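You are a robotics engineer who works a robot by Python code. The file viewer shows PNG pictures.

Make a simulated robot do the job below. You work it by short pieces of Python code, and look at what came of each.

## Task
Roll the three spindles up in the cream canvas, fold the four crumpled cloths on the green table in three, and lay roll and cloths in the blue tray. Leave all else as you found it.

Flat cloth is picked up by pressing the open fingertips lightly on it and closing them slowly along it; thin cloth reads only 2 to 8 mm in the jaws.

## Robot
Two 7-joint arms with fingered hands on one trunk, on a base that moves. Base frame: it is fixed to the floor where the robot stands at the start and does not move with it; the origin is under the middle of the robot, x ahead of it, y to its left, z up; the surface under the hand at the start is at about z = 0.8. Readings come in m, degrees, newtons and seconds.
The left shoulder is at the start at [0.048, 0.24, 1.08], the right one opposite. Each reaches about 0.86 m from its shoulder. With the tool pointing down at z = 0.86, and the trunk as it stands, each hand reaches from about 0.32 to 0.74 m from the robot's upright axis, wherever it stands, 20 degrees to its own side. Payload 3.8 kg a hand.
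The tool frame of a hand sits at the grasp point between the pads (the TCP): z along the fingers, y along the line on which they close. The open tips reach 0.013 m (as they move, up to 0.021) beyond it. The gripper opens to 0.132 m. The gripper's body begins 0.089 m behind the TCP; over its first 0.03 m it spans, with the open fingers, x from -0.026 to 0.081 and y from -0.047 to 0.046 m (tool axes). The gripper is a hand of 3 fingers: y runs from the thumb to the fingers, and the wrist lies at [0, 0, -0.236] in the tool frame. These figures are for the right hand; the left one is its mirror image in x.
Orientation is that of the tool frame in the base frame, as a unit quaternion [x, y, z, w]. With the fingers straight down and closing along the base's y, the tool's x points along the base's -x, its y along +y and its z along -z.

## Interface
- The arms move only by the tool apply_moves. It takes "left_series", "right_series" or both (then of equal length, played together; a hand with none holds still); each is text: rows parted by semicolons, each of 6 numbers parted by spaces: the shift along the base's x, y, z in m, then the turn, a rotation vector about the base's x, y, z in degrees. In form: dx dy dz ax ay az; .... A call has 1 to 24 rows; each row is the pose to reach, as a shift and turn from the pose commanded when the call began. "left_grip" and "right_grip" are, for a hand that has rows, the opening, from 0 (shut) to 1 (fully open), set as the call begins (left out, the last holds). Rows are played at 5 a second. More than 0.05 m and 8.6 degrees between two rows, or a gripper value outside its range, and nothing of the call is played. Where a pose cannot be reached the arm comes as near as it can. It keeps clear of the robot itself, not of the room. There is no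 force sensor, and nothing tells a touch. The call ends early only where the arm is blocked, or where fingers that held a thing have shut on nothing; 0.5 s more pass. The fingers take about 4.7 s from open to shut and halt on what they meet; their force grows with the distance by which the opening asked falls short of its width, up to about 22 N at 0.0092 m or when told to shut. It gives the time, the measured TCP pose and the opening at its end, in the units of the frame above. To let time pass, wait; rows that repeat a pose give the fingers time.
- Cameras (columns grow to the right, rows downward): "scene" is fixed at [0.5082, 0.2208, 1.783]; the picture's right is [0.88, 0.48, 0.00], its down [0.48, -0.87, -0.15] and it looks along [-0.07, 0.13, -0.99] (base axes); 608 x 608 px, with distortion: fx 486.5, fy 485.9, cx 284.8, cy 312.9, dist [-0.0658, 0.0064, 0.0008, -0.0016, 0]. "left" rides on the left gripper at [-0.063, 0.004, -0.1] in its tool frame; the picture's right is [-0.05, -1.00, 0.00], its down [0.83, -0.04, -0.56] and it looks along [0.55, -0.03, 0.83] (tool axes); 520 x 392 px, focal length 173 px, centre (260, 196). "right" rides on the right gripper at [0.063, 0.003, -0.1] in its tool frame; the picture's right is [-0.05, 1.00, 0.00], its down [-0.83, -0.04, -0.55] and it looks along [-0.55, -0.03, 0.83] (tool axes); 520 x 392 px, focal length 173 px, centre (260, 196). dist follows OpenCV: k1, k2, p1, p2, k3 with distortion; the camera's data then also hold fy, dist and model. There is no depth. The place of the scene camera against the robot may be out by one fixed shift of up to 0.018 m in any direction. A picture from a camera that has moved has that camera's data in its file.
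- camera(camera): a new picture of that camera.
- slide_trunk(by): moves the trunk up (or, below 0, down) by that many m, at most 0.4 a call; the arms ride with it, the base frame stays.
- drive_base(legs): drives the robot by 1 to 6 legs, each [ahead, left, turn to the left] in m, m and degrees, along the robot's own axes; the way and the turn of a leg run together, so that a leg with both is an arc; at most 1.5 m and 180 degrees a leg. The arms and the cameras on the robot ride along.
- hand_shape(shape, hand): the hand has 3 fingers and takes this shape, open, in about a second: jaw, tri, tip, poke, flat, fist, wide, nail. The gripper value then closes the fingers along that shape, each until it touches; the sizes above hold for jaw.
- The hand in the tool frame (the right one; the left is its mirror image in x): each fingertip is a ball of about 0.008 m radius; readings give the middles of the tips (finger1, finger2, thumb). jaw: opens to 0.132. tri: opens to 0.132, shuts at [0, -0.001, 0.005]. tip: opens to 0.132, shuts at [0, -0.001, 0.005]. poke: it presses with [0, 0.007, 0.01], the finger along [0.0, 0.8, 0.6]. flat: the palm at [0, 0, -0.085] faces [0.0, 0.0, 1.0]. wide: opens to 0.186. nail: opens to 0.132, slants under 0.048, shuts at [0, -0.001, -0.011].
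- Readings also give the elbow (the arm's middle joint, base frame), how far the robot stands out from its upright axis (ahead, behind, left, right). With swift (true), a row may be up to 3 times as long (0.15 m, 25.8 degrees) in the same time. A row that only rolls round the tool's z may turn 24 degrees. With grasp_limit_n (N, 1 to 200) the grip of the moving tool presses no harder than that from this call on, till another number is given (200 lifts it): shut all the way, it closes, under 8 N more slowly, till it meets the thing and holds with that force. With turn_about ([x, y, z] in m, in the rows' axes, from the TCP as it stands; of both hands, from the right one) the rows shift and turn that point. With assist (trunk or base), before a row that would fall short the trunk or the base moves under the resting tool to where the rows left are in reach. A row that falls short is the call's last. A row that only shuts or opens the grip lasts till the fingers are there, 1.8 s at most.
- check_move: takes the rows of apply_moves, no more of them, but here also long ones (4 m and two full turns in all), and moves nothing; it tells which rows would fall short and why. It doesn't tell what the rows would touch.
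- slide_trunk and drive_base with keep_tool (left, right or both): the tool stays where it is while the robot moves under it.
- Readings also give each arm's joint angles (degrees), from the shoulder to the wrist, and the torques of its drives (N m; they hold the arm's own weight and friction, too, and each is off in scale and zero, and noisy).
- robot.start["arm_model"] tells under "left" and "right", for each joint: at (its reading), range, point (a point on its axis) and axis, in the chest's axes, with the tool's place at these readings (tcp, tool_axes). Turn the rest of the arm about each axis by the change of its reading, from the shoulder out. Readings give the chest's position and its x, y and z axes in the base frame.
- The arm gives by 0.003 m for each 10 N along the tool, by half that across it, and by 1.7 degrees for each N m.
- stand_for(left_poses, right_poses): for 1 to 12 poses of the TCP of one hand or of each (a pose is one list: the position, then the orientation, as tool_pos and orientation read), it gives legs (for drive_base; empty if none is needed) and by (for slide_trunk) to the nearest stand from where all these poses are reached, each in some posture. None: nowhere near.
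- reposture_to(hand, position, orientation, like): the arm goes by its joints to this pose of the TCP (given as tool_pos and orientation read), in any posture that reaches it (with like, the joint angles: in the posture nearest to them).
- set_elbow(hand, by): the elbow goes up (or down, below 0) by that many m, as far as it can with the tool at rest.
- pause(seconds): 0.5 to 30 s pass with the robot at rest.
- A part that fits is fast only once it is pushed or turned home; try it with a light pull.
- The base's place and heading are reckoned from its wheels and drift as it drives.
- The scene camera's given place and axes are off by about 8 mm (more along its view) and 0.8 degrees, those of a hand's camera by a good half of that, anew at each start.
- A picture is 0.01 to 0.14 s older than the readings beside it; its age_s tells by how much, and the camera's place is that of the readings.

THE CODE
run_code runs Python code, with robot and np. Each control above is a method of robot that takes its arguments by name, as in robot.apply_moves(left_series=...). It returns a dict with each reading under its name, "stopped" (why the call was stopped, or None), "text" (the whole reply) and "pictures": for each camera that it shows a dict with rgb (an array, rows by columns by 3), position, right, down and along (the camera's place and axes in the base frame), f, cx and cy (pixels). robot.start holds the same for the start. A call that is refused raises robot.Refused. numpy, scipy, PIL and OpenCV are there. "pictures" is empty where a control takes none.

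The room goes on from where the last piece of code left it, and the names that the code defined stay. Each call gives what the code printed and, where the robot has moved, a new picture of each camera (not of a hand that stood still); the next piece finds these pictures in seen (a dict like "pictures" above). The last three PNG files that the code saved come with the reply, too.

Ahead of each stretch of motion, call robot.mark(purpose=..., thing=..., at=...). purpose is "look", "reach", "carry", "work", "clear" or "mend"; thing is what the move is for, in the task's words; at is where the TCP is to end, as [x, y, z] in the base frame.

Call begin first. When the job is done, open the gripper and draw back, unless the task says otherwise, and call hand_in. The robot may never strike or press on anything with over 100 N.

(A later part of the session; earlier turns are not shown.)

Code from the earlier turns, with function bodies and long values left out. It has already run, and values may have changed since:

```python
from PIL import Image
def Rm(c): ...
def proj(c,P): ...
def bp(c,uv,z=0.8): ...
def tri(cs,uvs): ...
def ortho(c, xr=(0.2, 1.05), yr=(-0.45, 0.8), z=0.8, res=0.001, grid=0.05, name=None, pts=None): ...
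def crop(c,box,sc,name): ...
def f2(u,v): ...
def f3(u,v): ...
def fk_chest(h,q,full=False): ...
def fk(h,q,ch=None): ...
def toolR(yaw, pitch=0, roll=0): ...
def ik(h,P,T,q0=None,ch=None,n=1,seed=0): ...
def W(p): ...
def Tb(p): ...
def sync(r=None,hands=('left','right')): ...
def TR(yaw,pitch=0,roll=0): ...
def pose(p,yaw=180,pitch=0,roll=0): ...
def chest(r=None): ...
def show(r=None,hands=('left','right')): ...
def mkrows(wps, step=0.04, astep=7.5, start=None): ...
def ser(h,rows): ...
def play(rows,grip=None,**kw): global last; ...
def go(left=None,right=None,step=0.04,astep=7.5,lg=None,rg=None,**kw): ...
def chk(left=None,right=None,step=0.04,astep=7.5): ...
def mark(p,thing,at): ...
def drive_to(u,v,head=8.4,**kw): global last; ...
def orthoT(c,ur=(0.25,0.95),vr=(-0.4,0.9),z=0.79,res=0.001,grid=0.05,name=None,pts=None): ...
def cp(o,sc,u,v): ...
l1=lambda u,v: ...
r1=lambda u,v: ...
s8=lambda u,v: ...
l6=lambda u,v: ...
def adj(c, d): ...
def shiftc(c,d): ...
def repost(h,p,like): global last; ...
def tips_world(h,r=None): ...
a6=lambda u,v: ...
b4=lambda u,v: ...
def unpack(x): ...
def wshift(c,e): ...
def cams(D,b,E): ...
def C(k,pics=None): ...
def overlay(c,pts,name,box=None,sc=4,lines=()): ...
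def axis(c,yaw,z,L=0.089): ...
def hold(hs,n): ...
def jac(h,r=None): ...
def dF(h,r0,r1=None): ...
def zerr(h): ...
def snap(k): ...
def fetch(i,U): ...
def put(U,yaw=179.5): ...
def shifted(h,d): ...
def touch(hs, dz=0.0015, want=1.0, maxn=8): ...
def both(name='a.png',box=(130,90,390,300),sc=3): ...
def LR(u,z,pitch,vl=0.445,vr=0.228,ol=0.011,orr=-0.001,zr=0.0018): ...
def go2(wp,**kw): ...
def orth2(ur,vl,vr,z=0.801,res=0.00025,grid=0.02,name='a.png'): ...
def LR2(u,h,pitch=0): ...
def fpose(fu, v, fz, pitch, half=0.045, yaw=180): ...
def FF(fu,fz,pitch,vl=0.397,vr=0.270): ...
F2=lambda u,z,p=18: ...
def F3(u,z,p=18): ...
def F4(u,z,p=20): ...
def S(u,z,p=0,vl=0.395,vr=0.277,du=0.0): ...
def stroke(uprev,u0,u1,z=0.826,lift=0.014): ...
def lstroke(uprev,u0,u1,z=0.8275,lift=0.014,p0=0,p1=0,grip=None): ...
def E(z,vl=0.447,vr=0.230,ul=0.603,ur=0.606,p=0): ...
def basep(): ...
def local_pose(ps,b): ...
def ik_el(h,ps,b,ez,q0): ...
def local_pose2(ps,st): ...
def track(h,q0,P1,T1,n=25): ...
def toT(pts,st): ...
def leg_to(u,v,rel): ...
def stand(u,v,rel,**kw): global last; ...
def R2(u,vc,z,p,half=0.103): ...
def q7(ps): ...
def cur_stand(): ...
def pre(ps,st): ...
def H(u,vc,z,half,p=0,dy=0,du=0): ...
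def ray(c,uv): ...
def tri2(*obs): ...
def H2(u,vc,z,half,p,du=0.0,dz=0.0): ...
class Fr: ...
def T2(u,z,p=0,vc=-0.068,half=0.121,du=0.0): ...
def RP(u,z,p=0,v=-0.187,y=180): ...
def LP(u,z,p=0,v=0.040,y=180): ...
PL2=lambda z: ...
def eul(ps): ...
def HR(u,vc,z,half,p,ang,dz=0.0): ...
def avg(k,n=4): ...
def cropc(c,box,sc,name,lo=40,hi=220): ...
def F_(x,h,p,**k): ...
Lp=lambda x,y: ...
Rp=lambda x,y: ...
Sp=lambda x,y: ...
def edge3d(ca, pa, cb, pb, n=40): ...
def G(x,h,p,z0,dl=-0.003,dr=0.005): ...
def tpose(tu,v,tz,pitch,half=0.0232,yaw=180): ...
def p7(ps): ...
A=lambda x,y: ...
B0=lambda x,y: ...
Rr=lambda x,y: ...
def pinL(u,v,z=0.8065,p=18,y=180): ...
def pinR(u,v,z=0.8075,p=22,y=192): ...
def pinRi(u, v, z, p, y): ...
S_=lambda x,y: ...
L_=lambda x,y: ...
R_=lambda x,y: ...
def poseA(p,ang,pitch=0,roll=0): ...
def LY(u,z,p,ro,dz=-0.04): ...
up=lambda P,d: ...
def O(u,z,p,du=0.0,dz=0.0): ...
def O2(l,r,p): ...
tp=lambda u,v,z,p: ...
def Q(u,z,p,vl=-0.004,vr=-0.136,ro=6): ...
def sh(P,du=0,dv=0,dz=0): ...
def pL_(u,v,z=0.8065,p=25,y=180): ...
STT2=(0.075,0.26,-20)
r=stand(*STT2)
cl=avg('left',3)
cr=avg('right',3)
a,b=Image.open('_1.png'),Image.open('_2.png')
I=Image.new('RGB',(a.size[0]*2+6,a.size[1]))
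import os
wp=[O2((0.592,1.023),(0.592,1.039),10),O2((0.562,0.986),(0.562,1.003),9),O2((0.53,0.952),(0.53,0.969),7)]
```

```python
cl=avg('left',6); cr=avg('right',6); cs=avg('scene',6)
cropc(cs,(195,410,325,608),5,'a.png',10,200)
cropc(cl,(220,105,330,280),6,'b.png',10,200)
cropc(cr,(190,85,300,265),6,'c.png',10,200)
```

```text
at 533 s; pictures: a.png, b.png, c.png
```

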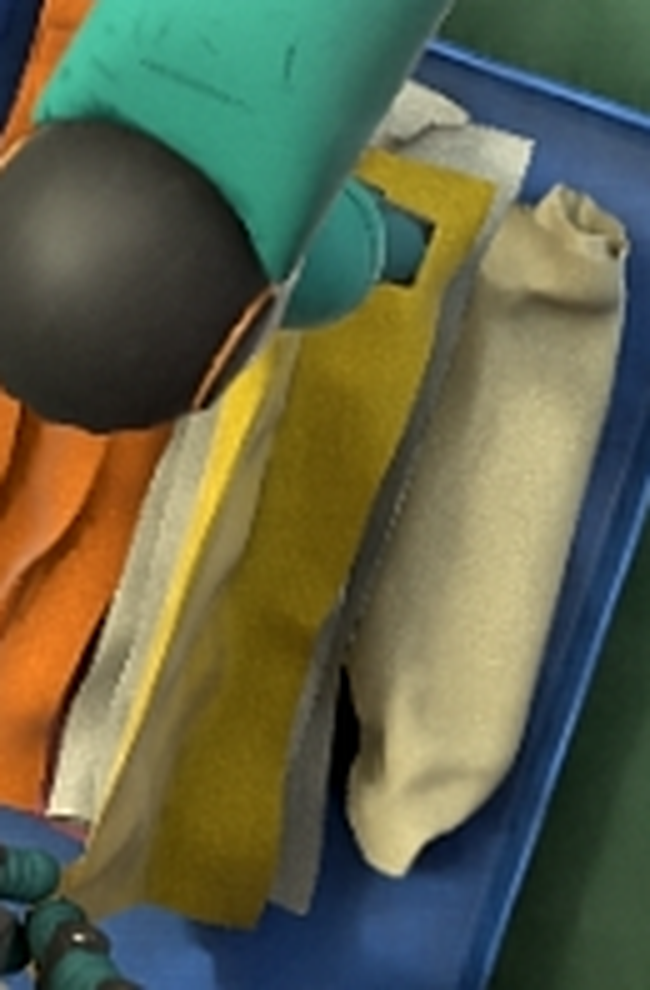

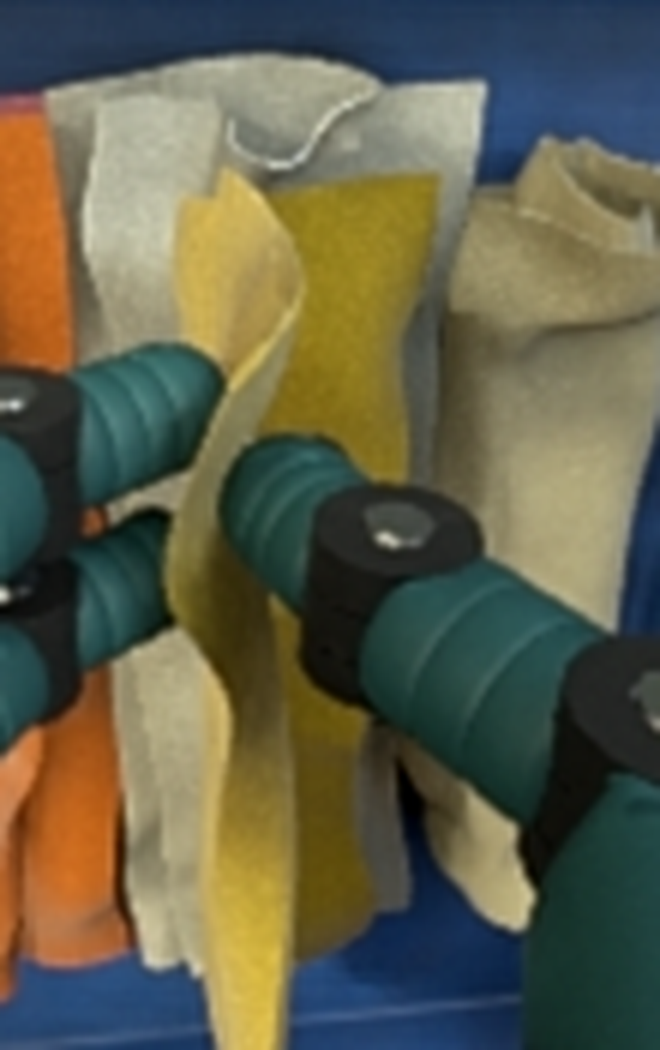

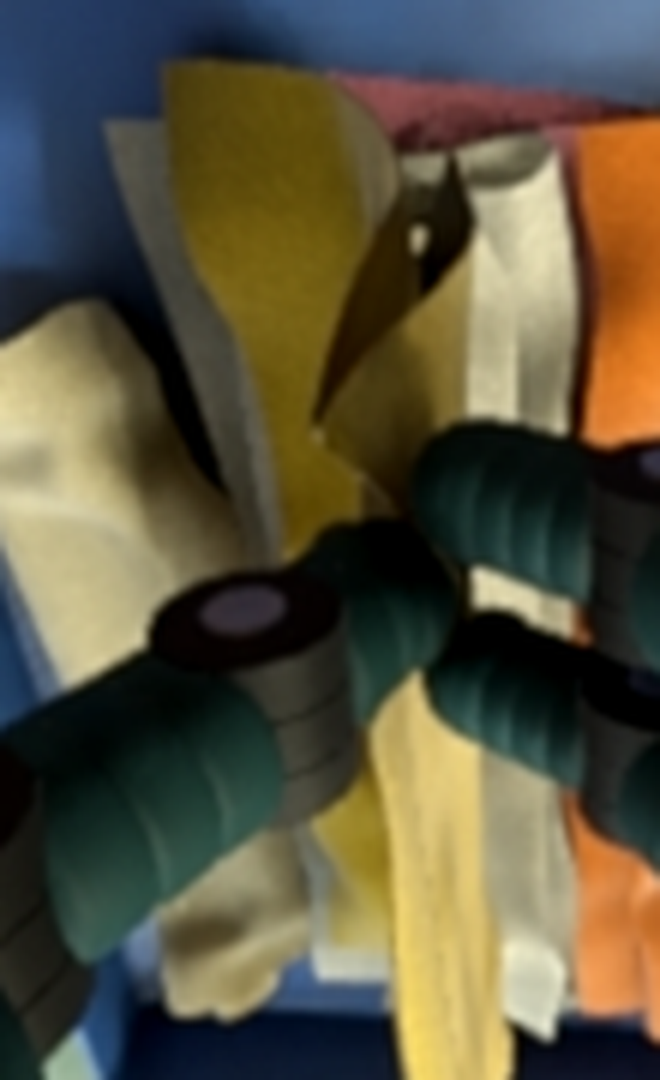

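```python
fl=lambda x,y:(220+x/6-0.5,105+y/6-0.5); fr=lambda x,y:(190+x/6-0.5,85+y/6-0.5)
print('yellow FL',tri2((cl,fl(441,175)),(cr,fr(328,948))))
print('white FL',tri2((cl,fl(488,80)),(cr,fr(315,982))))
print('yellow FR',tri2((cl,fl(372,925)),(cr,fr(163,62))))
print('white FR',tri2((cl,fl(412,908)),(cr,fr(105,122))))
print('white NL top',tri2((cl,fl(100,97)),(cr,fr(555,1040))))
```

```text
yellow FL (array([0.597 , 0.0521, 0.8135]), np.float64(0.0011))
white FL (array([0.6046, 0.0725, 0.813 ]), np.float64(0.001))
yellow FR (array([ 0.6098, -0.23  ,  0.807 ]), np.float64(0.004))
white FR (array([ 0.6245, -0.219 ,  0.8088]), np.float64(0.0032))
white NL top (array([0.5165, 0.0704, 0.8325]), np.float64(0.0019))
at 533 s; pictures: none, as the robot has not moved
```

```python
wp=[O2((0.497,0.921),(0.501,0.938),4),O2((0.515,0.908),(0.520,0.925),3),O2((0.545,0.893),(0.556,0.905),2),O2((0.563,0.868),(0.580,0.873),0)]
mark('work','yellow cloth',wp[-1][0][0])
go2(wp,step=0.012)
show(); both('a.png',box=(130,40,390,330))
orth2((0.44,0.68),(-0.06,0.12),(-0.26,-0.08),z=0.83,res=0.0003,grid=0.02,name='b.png')
```

```text
t 535.7 stopped None base [0.0401, 0.2672, -11.6] chest [0.0772, 0.2613, 1.0781]
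left uvz [0.5627 0.0462 0.8678] err mm [-0.3  0.2 -0.2] deg [ 0.2 -0.1  0.2] open 0.0 q [124.2, 32.5, -87.7, 78.2, -77.6, 81.8, 91.2]
   tips [[-0.0123, 0.0048, 0.007], [0.012, 0.0047, 0.0059], [0.0002, -0.0105, 0.0054]] tq [17.46, 4.46, 5.85, -1.17, 0.12, 0.12, 0.03]
right uvz [ 0.5792 -0.1894  0.8746] err mm [-0.8  0.6  0.1] deg [ 0.1 -0.4  0. ] open 0.0 q [115.3, 61.1, -86.3, 71.1, -78.6, 84.3, 14.4]
   tips [[0.0113, 0.0064, 0.0057], [-0.0114, 0.0074, 0.0045], [0.0002, -0.0047, 0.005]] tq [15.28, 5.63, 6.83, -1.88, -0.3, 0.02, -0.07]
at 536 s; pictures: scene, right, left, a.png, b.png
```

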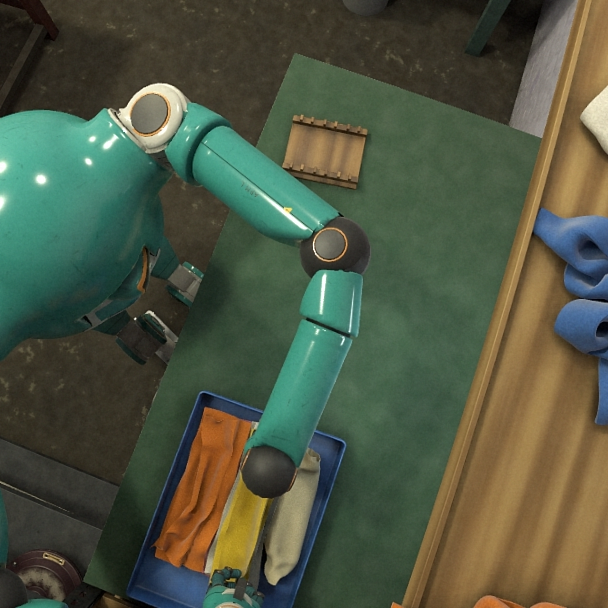

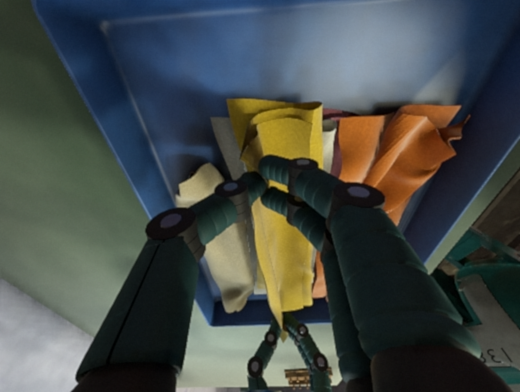

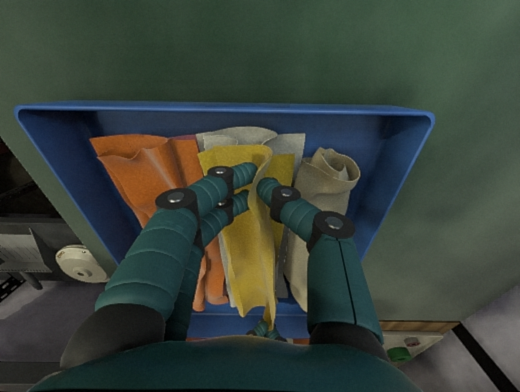

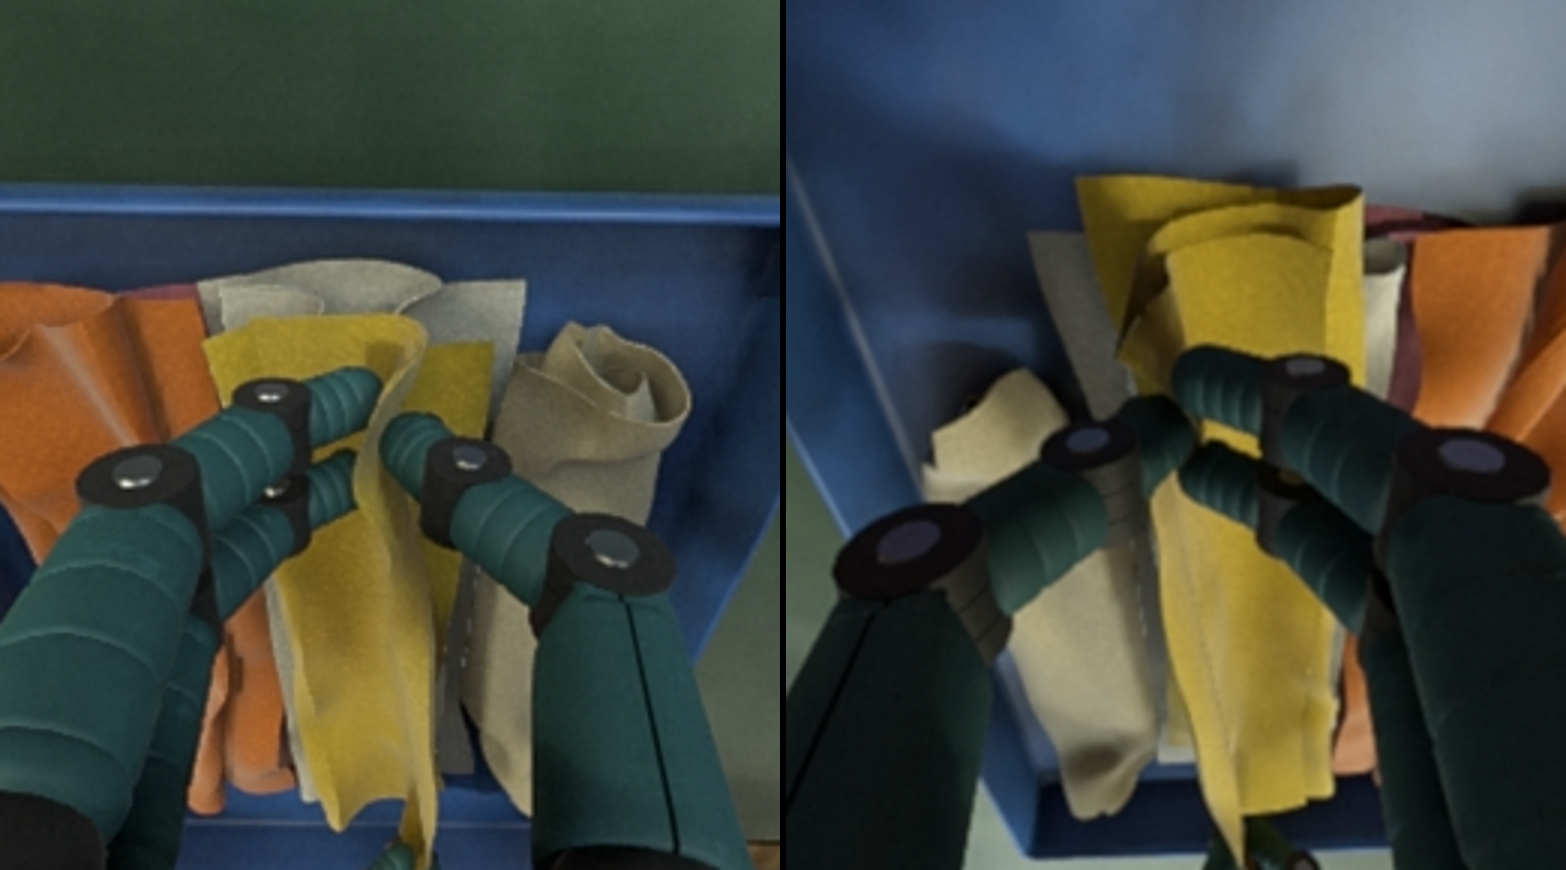

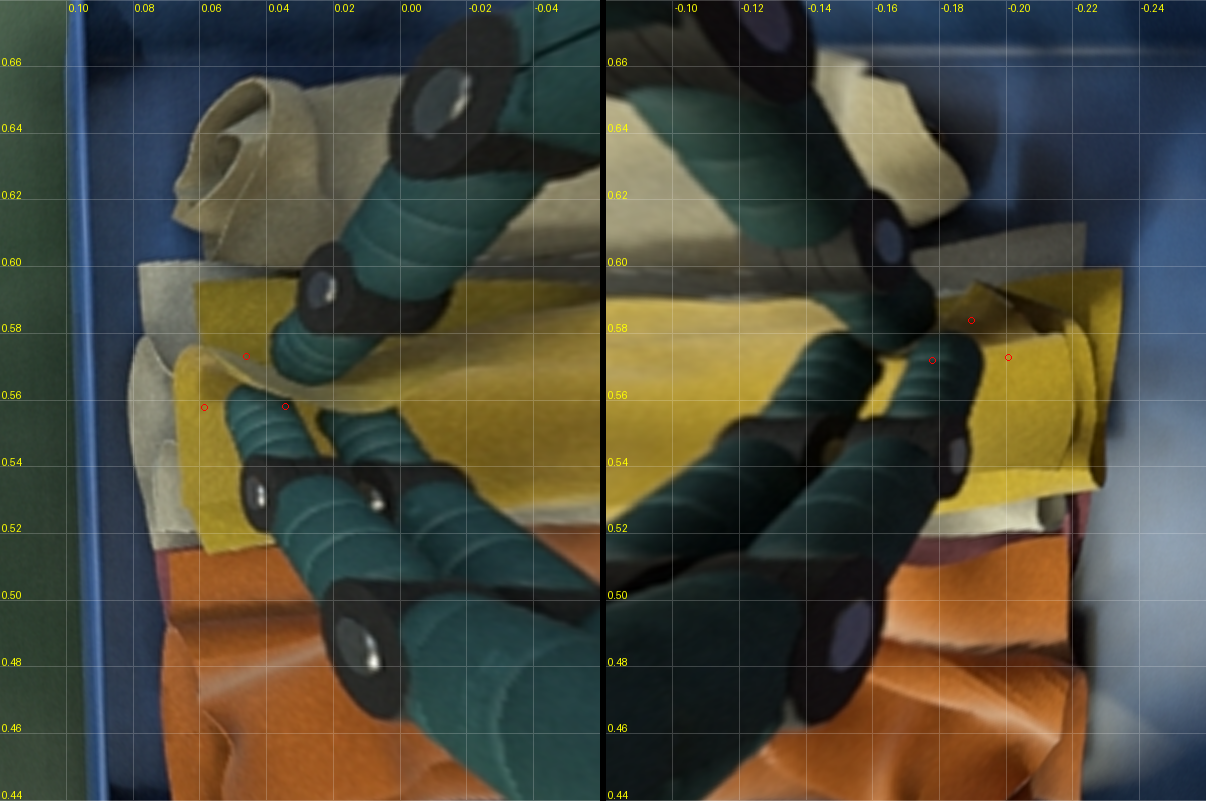

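```python
wp=[O2((0.573,0.858),(0.593,0.859),0),O2((0.581,0.848),(0.604,0.844),0)]
mark('work','yellow cloth',wp[-1][0][0])
go2(wp,step=0.008)
show(); both('a.png',box=(130,40,390,330))
orth2((0.44,0.68),(-0.06,0.12),(-0.26,-0.08),z=0.83,res=0.0003,grid=0.02,name='b.png')
```

```text
t 537.1 stopped None base [0.0401, 0.2672, -11.6] chest [0.0772, 0.2614, 1.0781]
left uvz [0.581  0.0458 0.8481] err mm [ 0.  -0.2  0.1] deg [ 0.2 -0.3  0.2] open 0.0 q [122.2, 31.4, -88.5, 74.2, -78.8, 80.8, 88.0]
   tips [[-0.0123, 0.0048, 0.007], [0.012, 0.0047, 0.0059], [0.0002, -0.0105, 0.0054]] tq [17.17, 4.39, 5.88, -0.73, 0.0, 0.05, 0.1]
right uvz [ 0.6031 -0.1895  0.8456] err mm [-0.9  0.5  0.1] deg [-0.2  0.   0. ] open 0.0 q [113.2, 54.9, -86.7, 61.8, -79.4, 83.0, 10.8]
   tips [[0.0113, 0.0064, 0.0057], [-0.0114, 0.0074, 0.0045], [0.0002, -0.0047, 0.005]] tq [15.89, 4.63, 6.05, -2.09, -0.32, 0.01, -0.07]
at 537 s; pictures: scene, right, left, a.png, b.png
```

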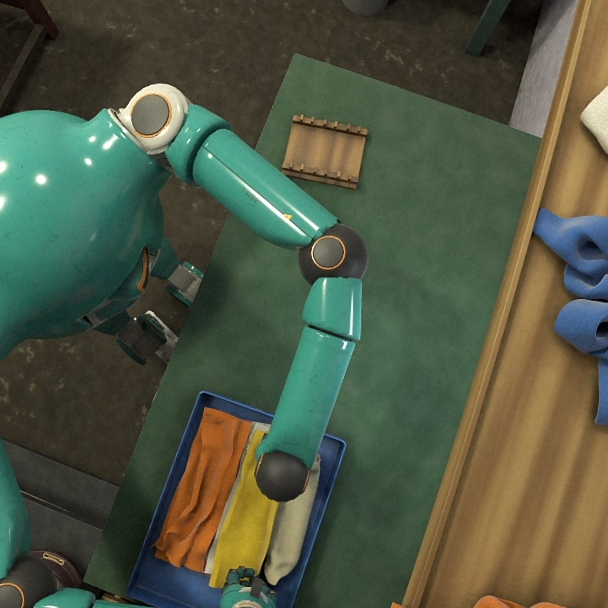

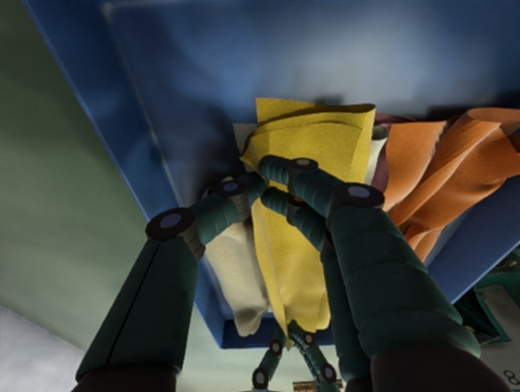

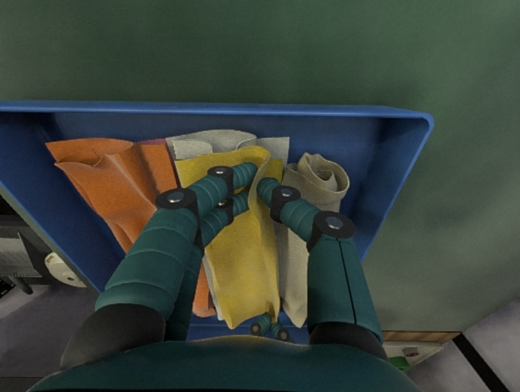

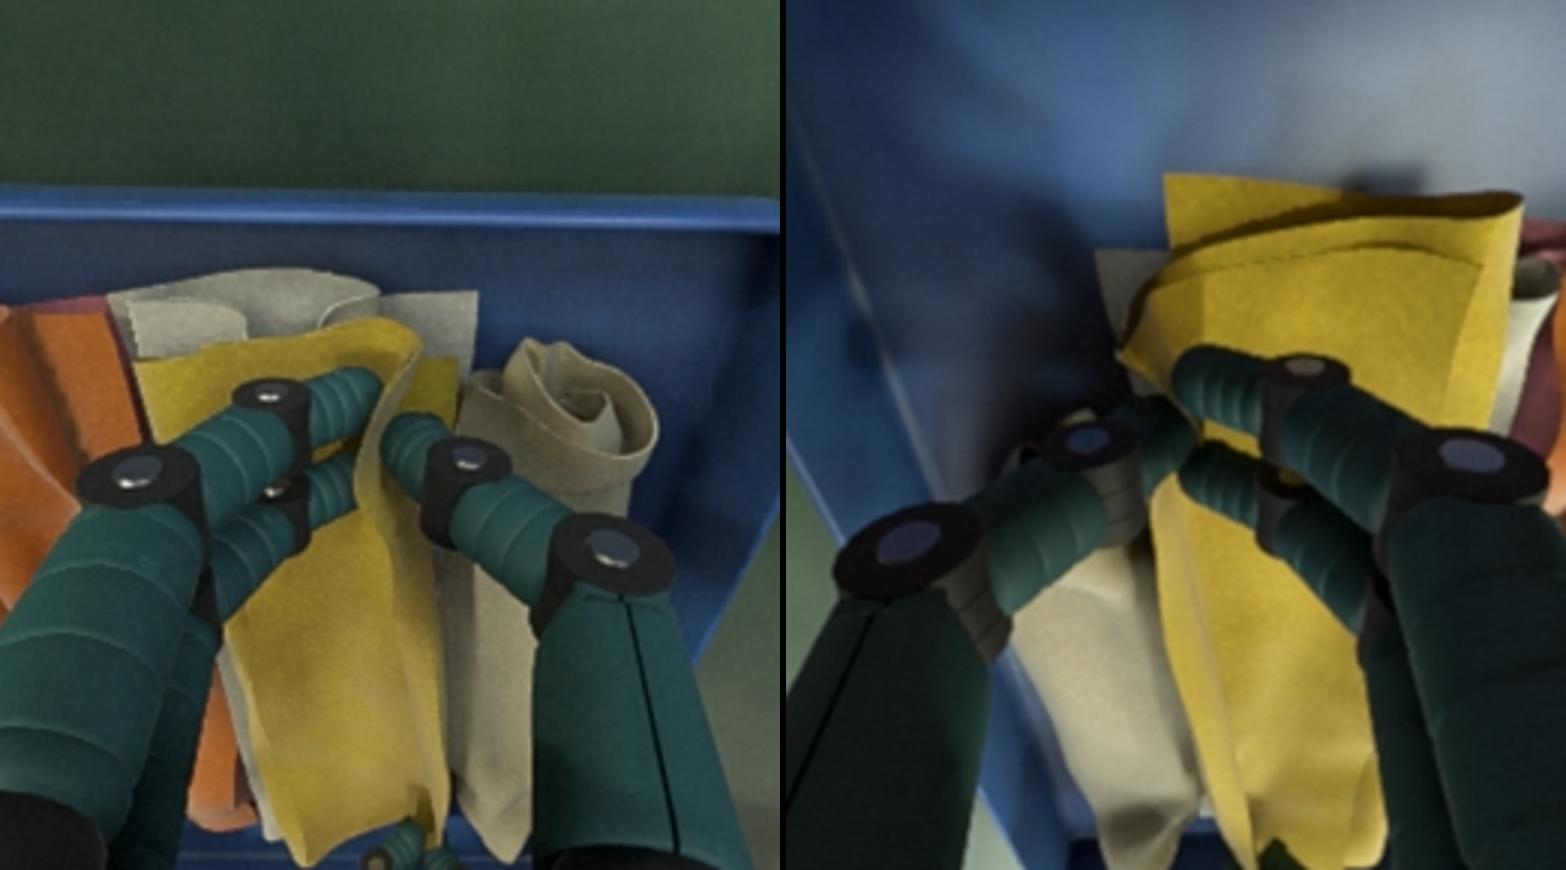

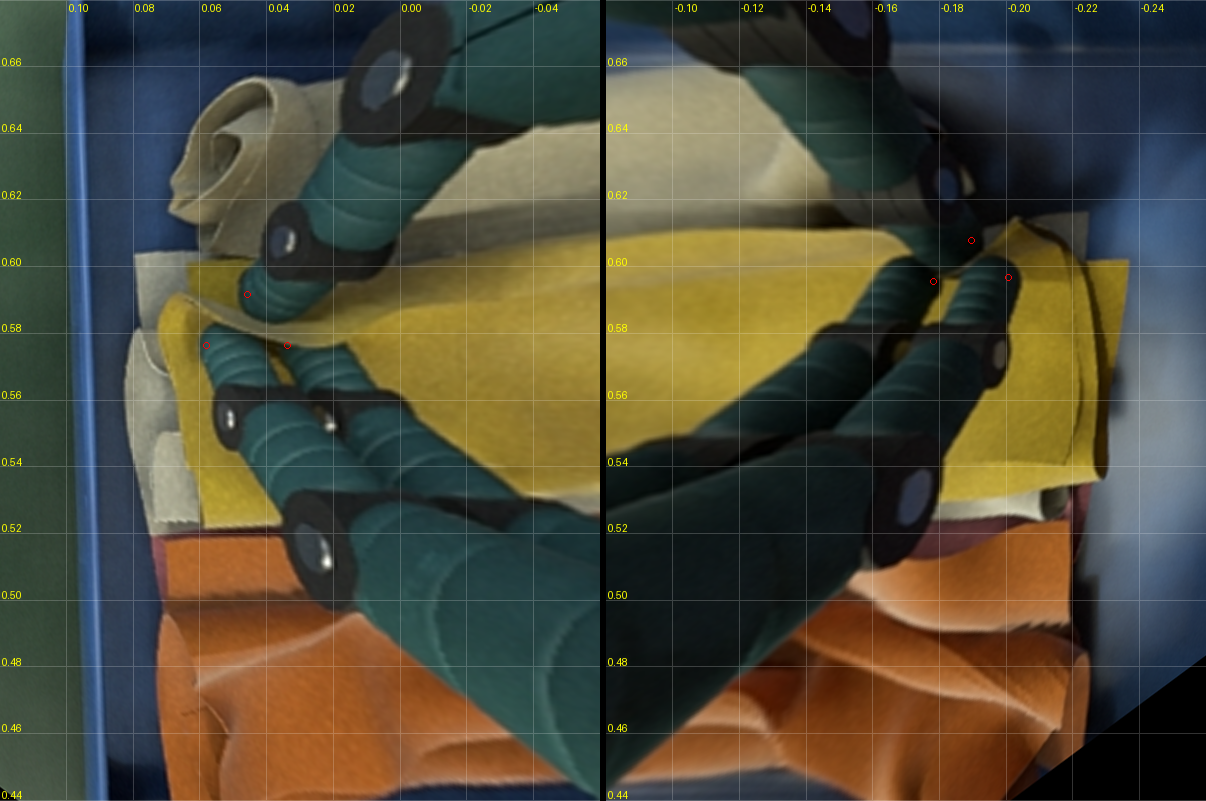

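```python
wp=[O2((0.585,0.842),(0.606,0.838),0)]
mark('clear','yellow cloth',O2((0.59,0.90),(0.60,0.90),0)[0][0])
rows=[O2((0.583,0.845),(0.605,0.841),0),O2((0.587,0.842),(0.608,0.839),0),O2((0.591,0.842),(0.611,0.839),0),O2((0.595,0.843),(0.614,0.840),0),O2((0.599,0.846),(0.616,0.843),0)]
play({'left':[r[0] for r in rows],'right':[r[1] for r in rows]},{'left':0.16,'right':0.14})
both('a.png',box=(130,40,390,330))
go2([O2((0.602,0.862),(0.617,0.86),0),O2((0.59,0.90),(0.60,0.90),4)],step=0.02)
show()
orth2((0.44,0.68),(-0.06,0.12),(-0.26,-0.08),z=0.83,res=0.0003,grid=0.02,name='b.png')
```

```text
t 540.0 stopped None base [0.0401, 0.2672, -11.6] chest [0.0771, 0.2614, 1.0781]
left uvz [0.5889 0.0461 0.9004] err mm [-1.1  0.1  0.4] deg [-0.1  0.1  0.2] open 0.0218 q [127.0, 33.2, -87.1, 75.5, -78.7, 84.0, 88.9]
   tips [[-0.0118, 0.0191, 0.0054], [0.0123, 0.0182, 0.005], [0.0003, -0.0199, 0.0036]] tq [16.69, 4.25, 5.83, -1.65, 0.0, 0.05, 0.0]
right uvz [ 0.5992 -0.1895  0.9023] err mm [-0.8  0.5  0.8] deg [ 0.1 -0.2 -0. ] open 0.0181 q [117.1, 60.5, -84.3, 68.7, -79.2, 84.2, 13.5]
   tips [[0.0115, 0.0174, 0.0055], [-0.0115, 0.0167, 0.0057], [-0.0003, -0.0183, 0.0042]] tq [14.88, 4.03, 6.44, -2.41, -0.22, -0.02, -0.08]
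at 540 s; pictures: scene, right, left, a.png, b.png
```

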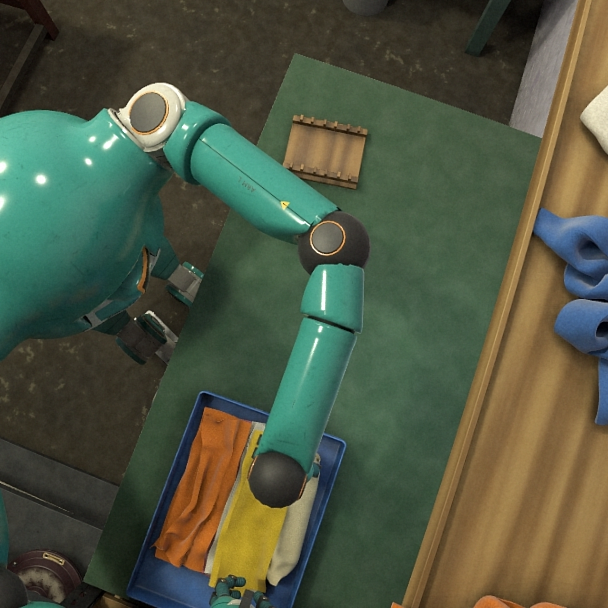

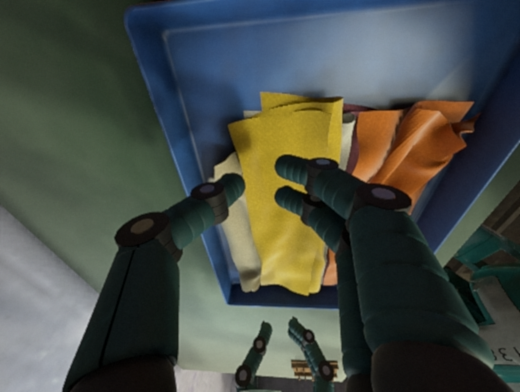

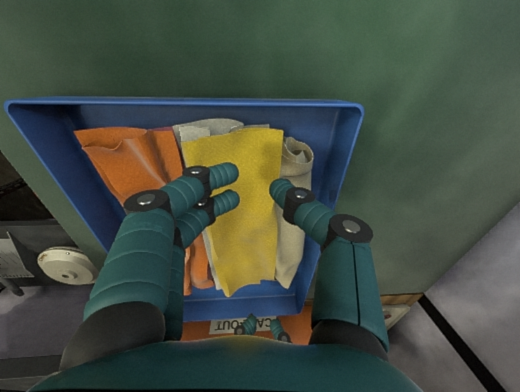

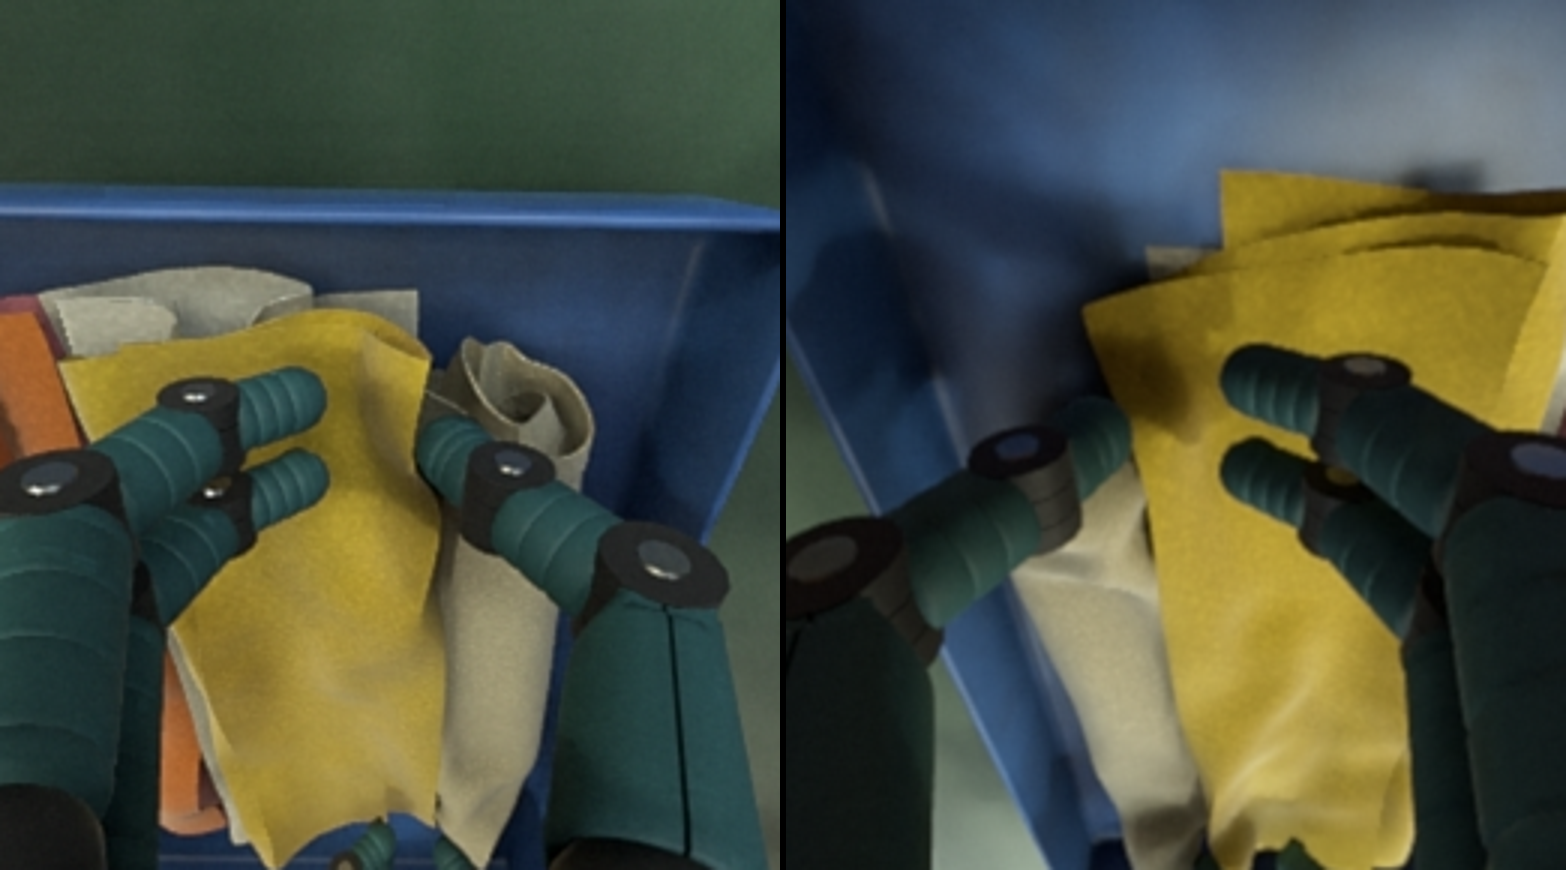

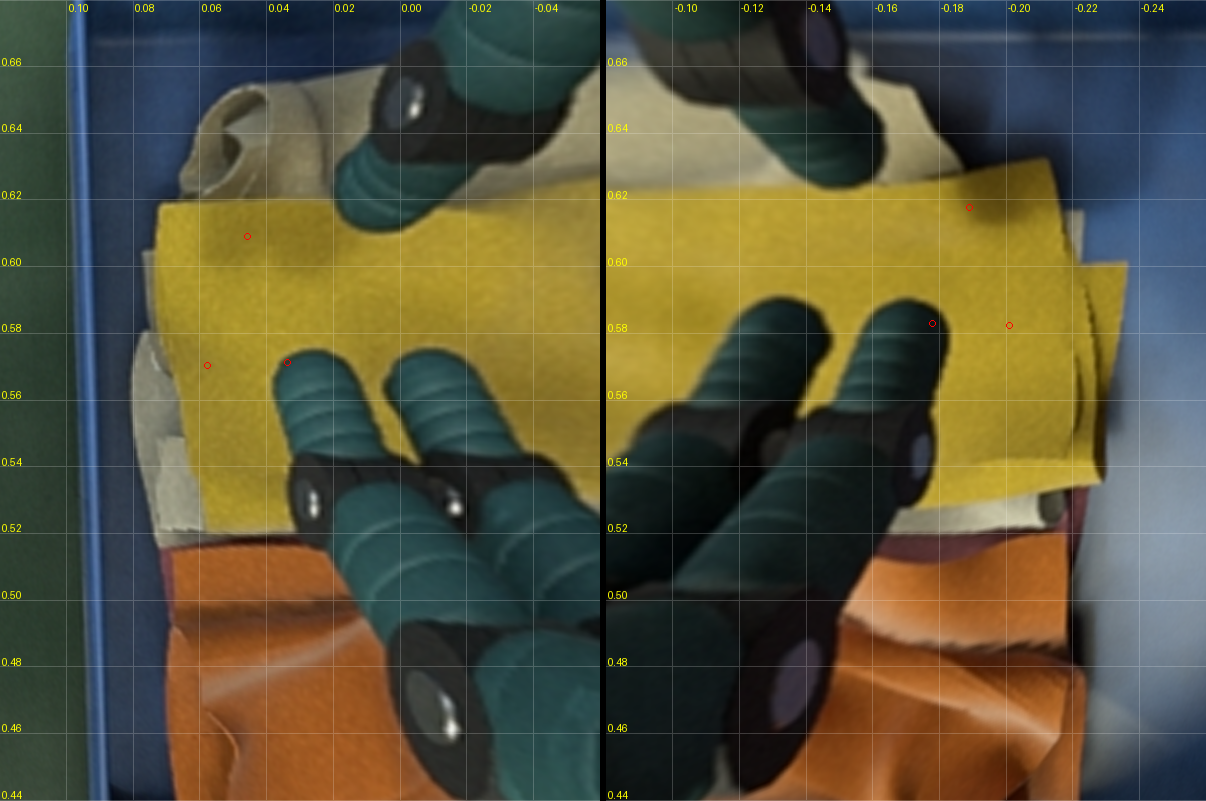

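```python
wp=[(pose([0.50,0.07,0.915],180,8),pose([0.50,-0.185,0.915],180,8))]
mark('clear','yellow cloth',wp[0][0][0])
go2(wp,step=0.03,lg=0.45,rg=0.45)
cl=avg('left',8); cr=avg('right',8); cs=avg('scene',6)
cropc(cl,(130,100,370,320),4,'a.png',10,200)
cropc(cr,(170,70,410,290),4,'b.png',10,200)
orthoT(cs,(0.38,0.72),(-0.3,0.12),z=0.83,res=0.0005,grid=0.05,name='c.png')
```

```text
at 542 s; pictures: scene, right, left, a.png, b.png, c.png
```

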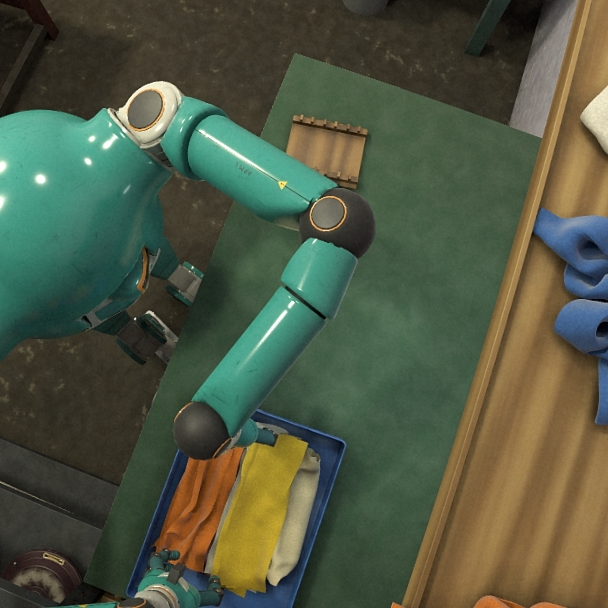

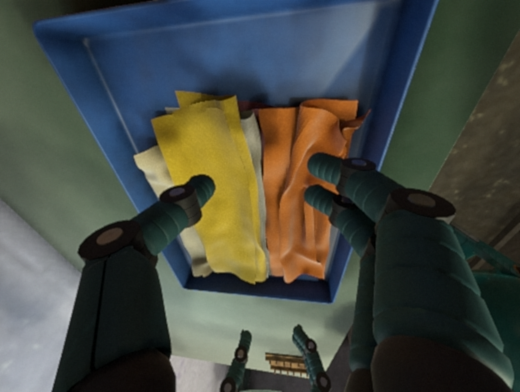

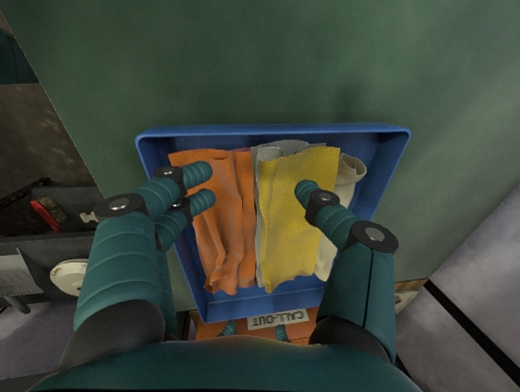

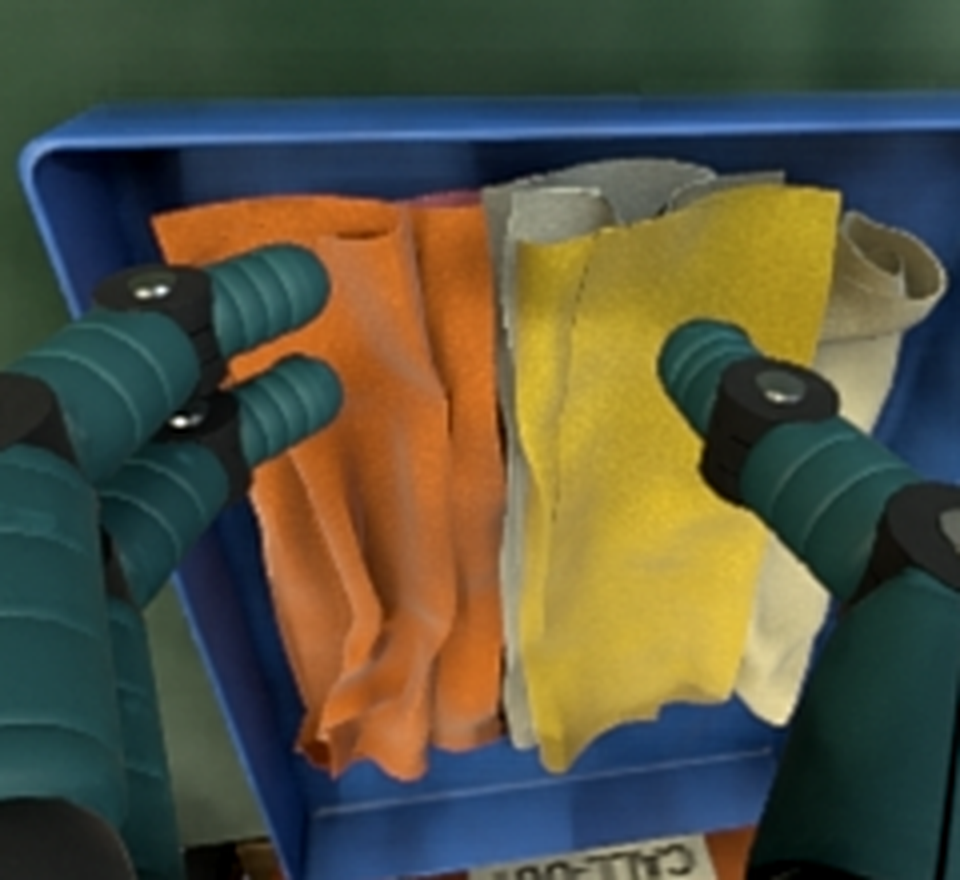

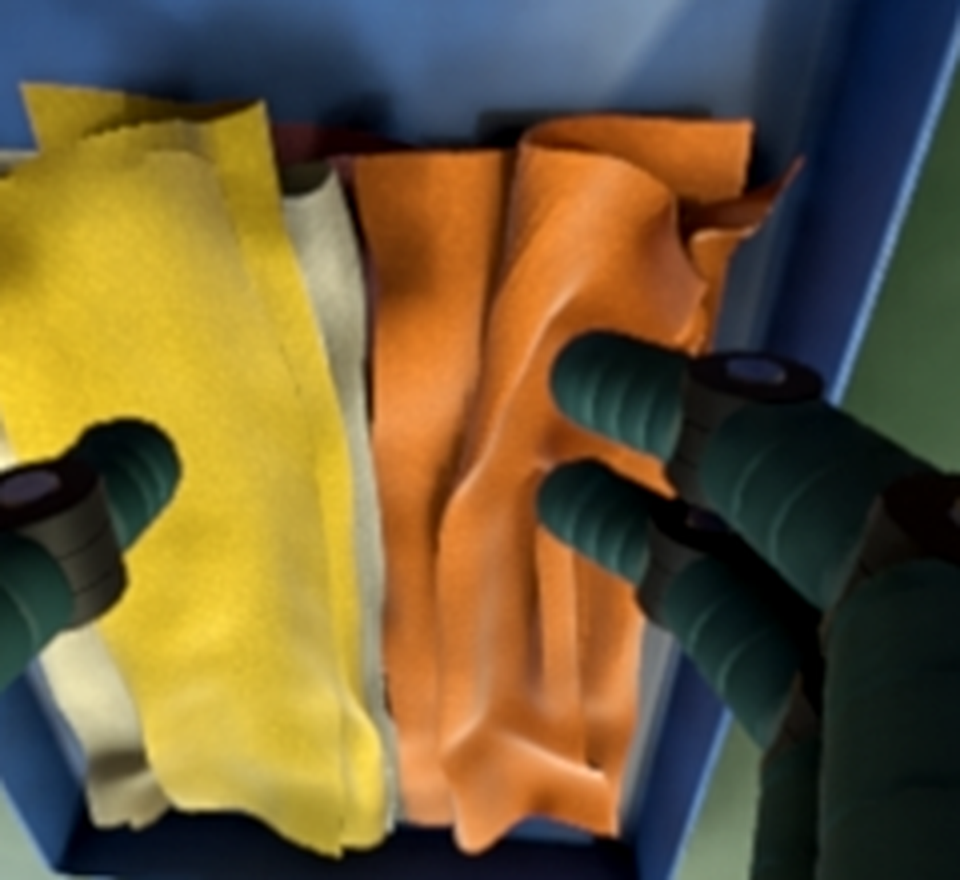

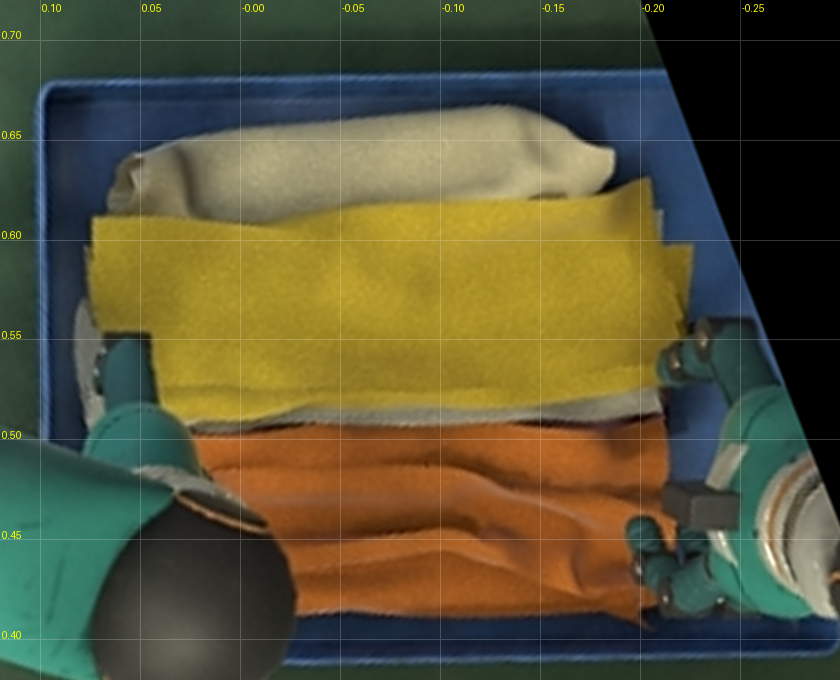

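```python
wp=[(pose([0.462,0.04,0.865],180,0),pose([0.462,-0.185,0.865],180,0))]
mark('mend','orange cloth',wp[0][0][0])
chk([w[0] for w in wp],[w[1] for w in wp])
go2(wp,step=0.025,lg=0.24,rg=0.24)
cl2=avg('left',8); cr2=avg('right',8)
cropc(cl2,(140,100,330,260),5,'a.png',10,180)
cropc(cr2,(210,80,400,240),5,'b.png',10,180)
orth2((0.39,0.54),(-0.06,0.10),(-0.25,-0.09),z=0.825,res=0.00022,grid=0.02,name='c.png')
```

```text
2 rows: every row is in reach
left fingertips at the last pose, as now bent (base frame): [[0.412, 0.113, 0.861], [0.416, 0.09, 0.861], [0.489, 0.113, 0.862]]
right fingertips at the last pose, as now bent (base frame): [[0.448, -0.133, 0.86], [0.444, -0.109, 0.86], [0.522, -0.109, 0.862]]
at 543 s; pictures: scene, right, left, a.png, b.png, c.png
```

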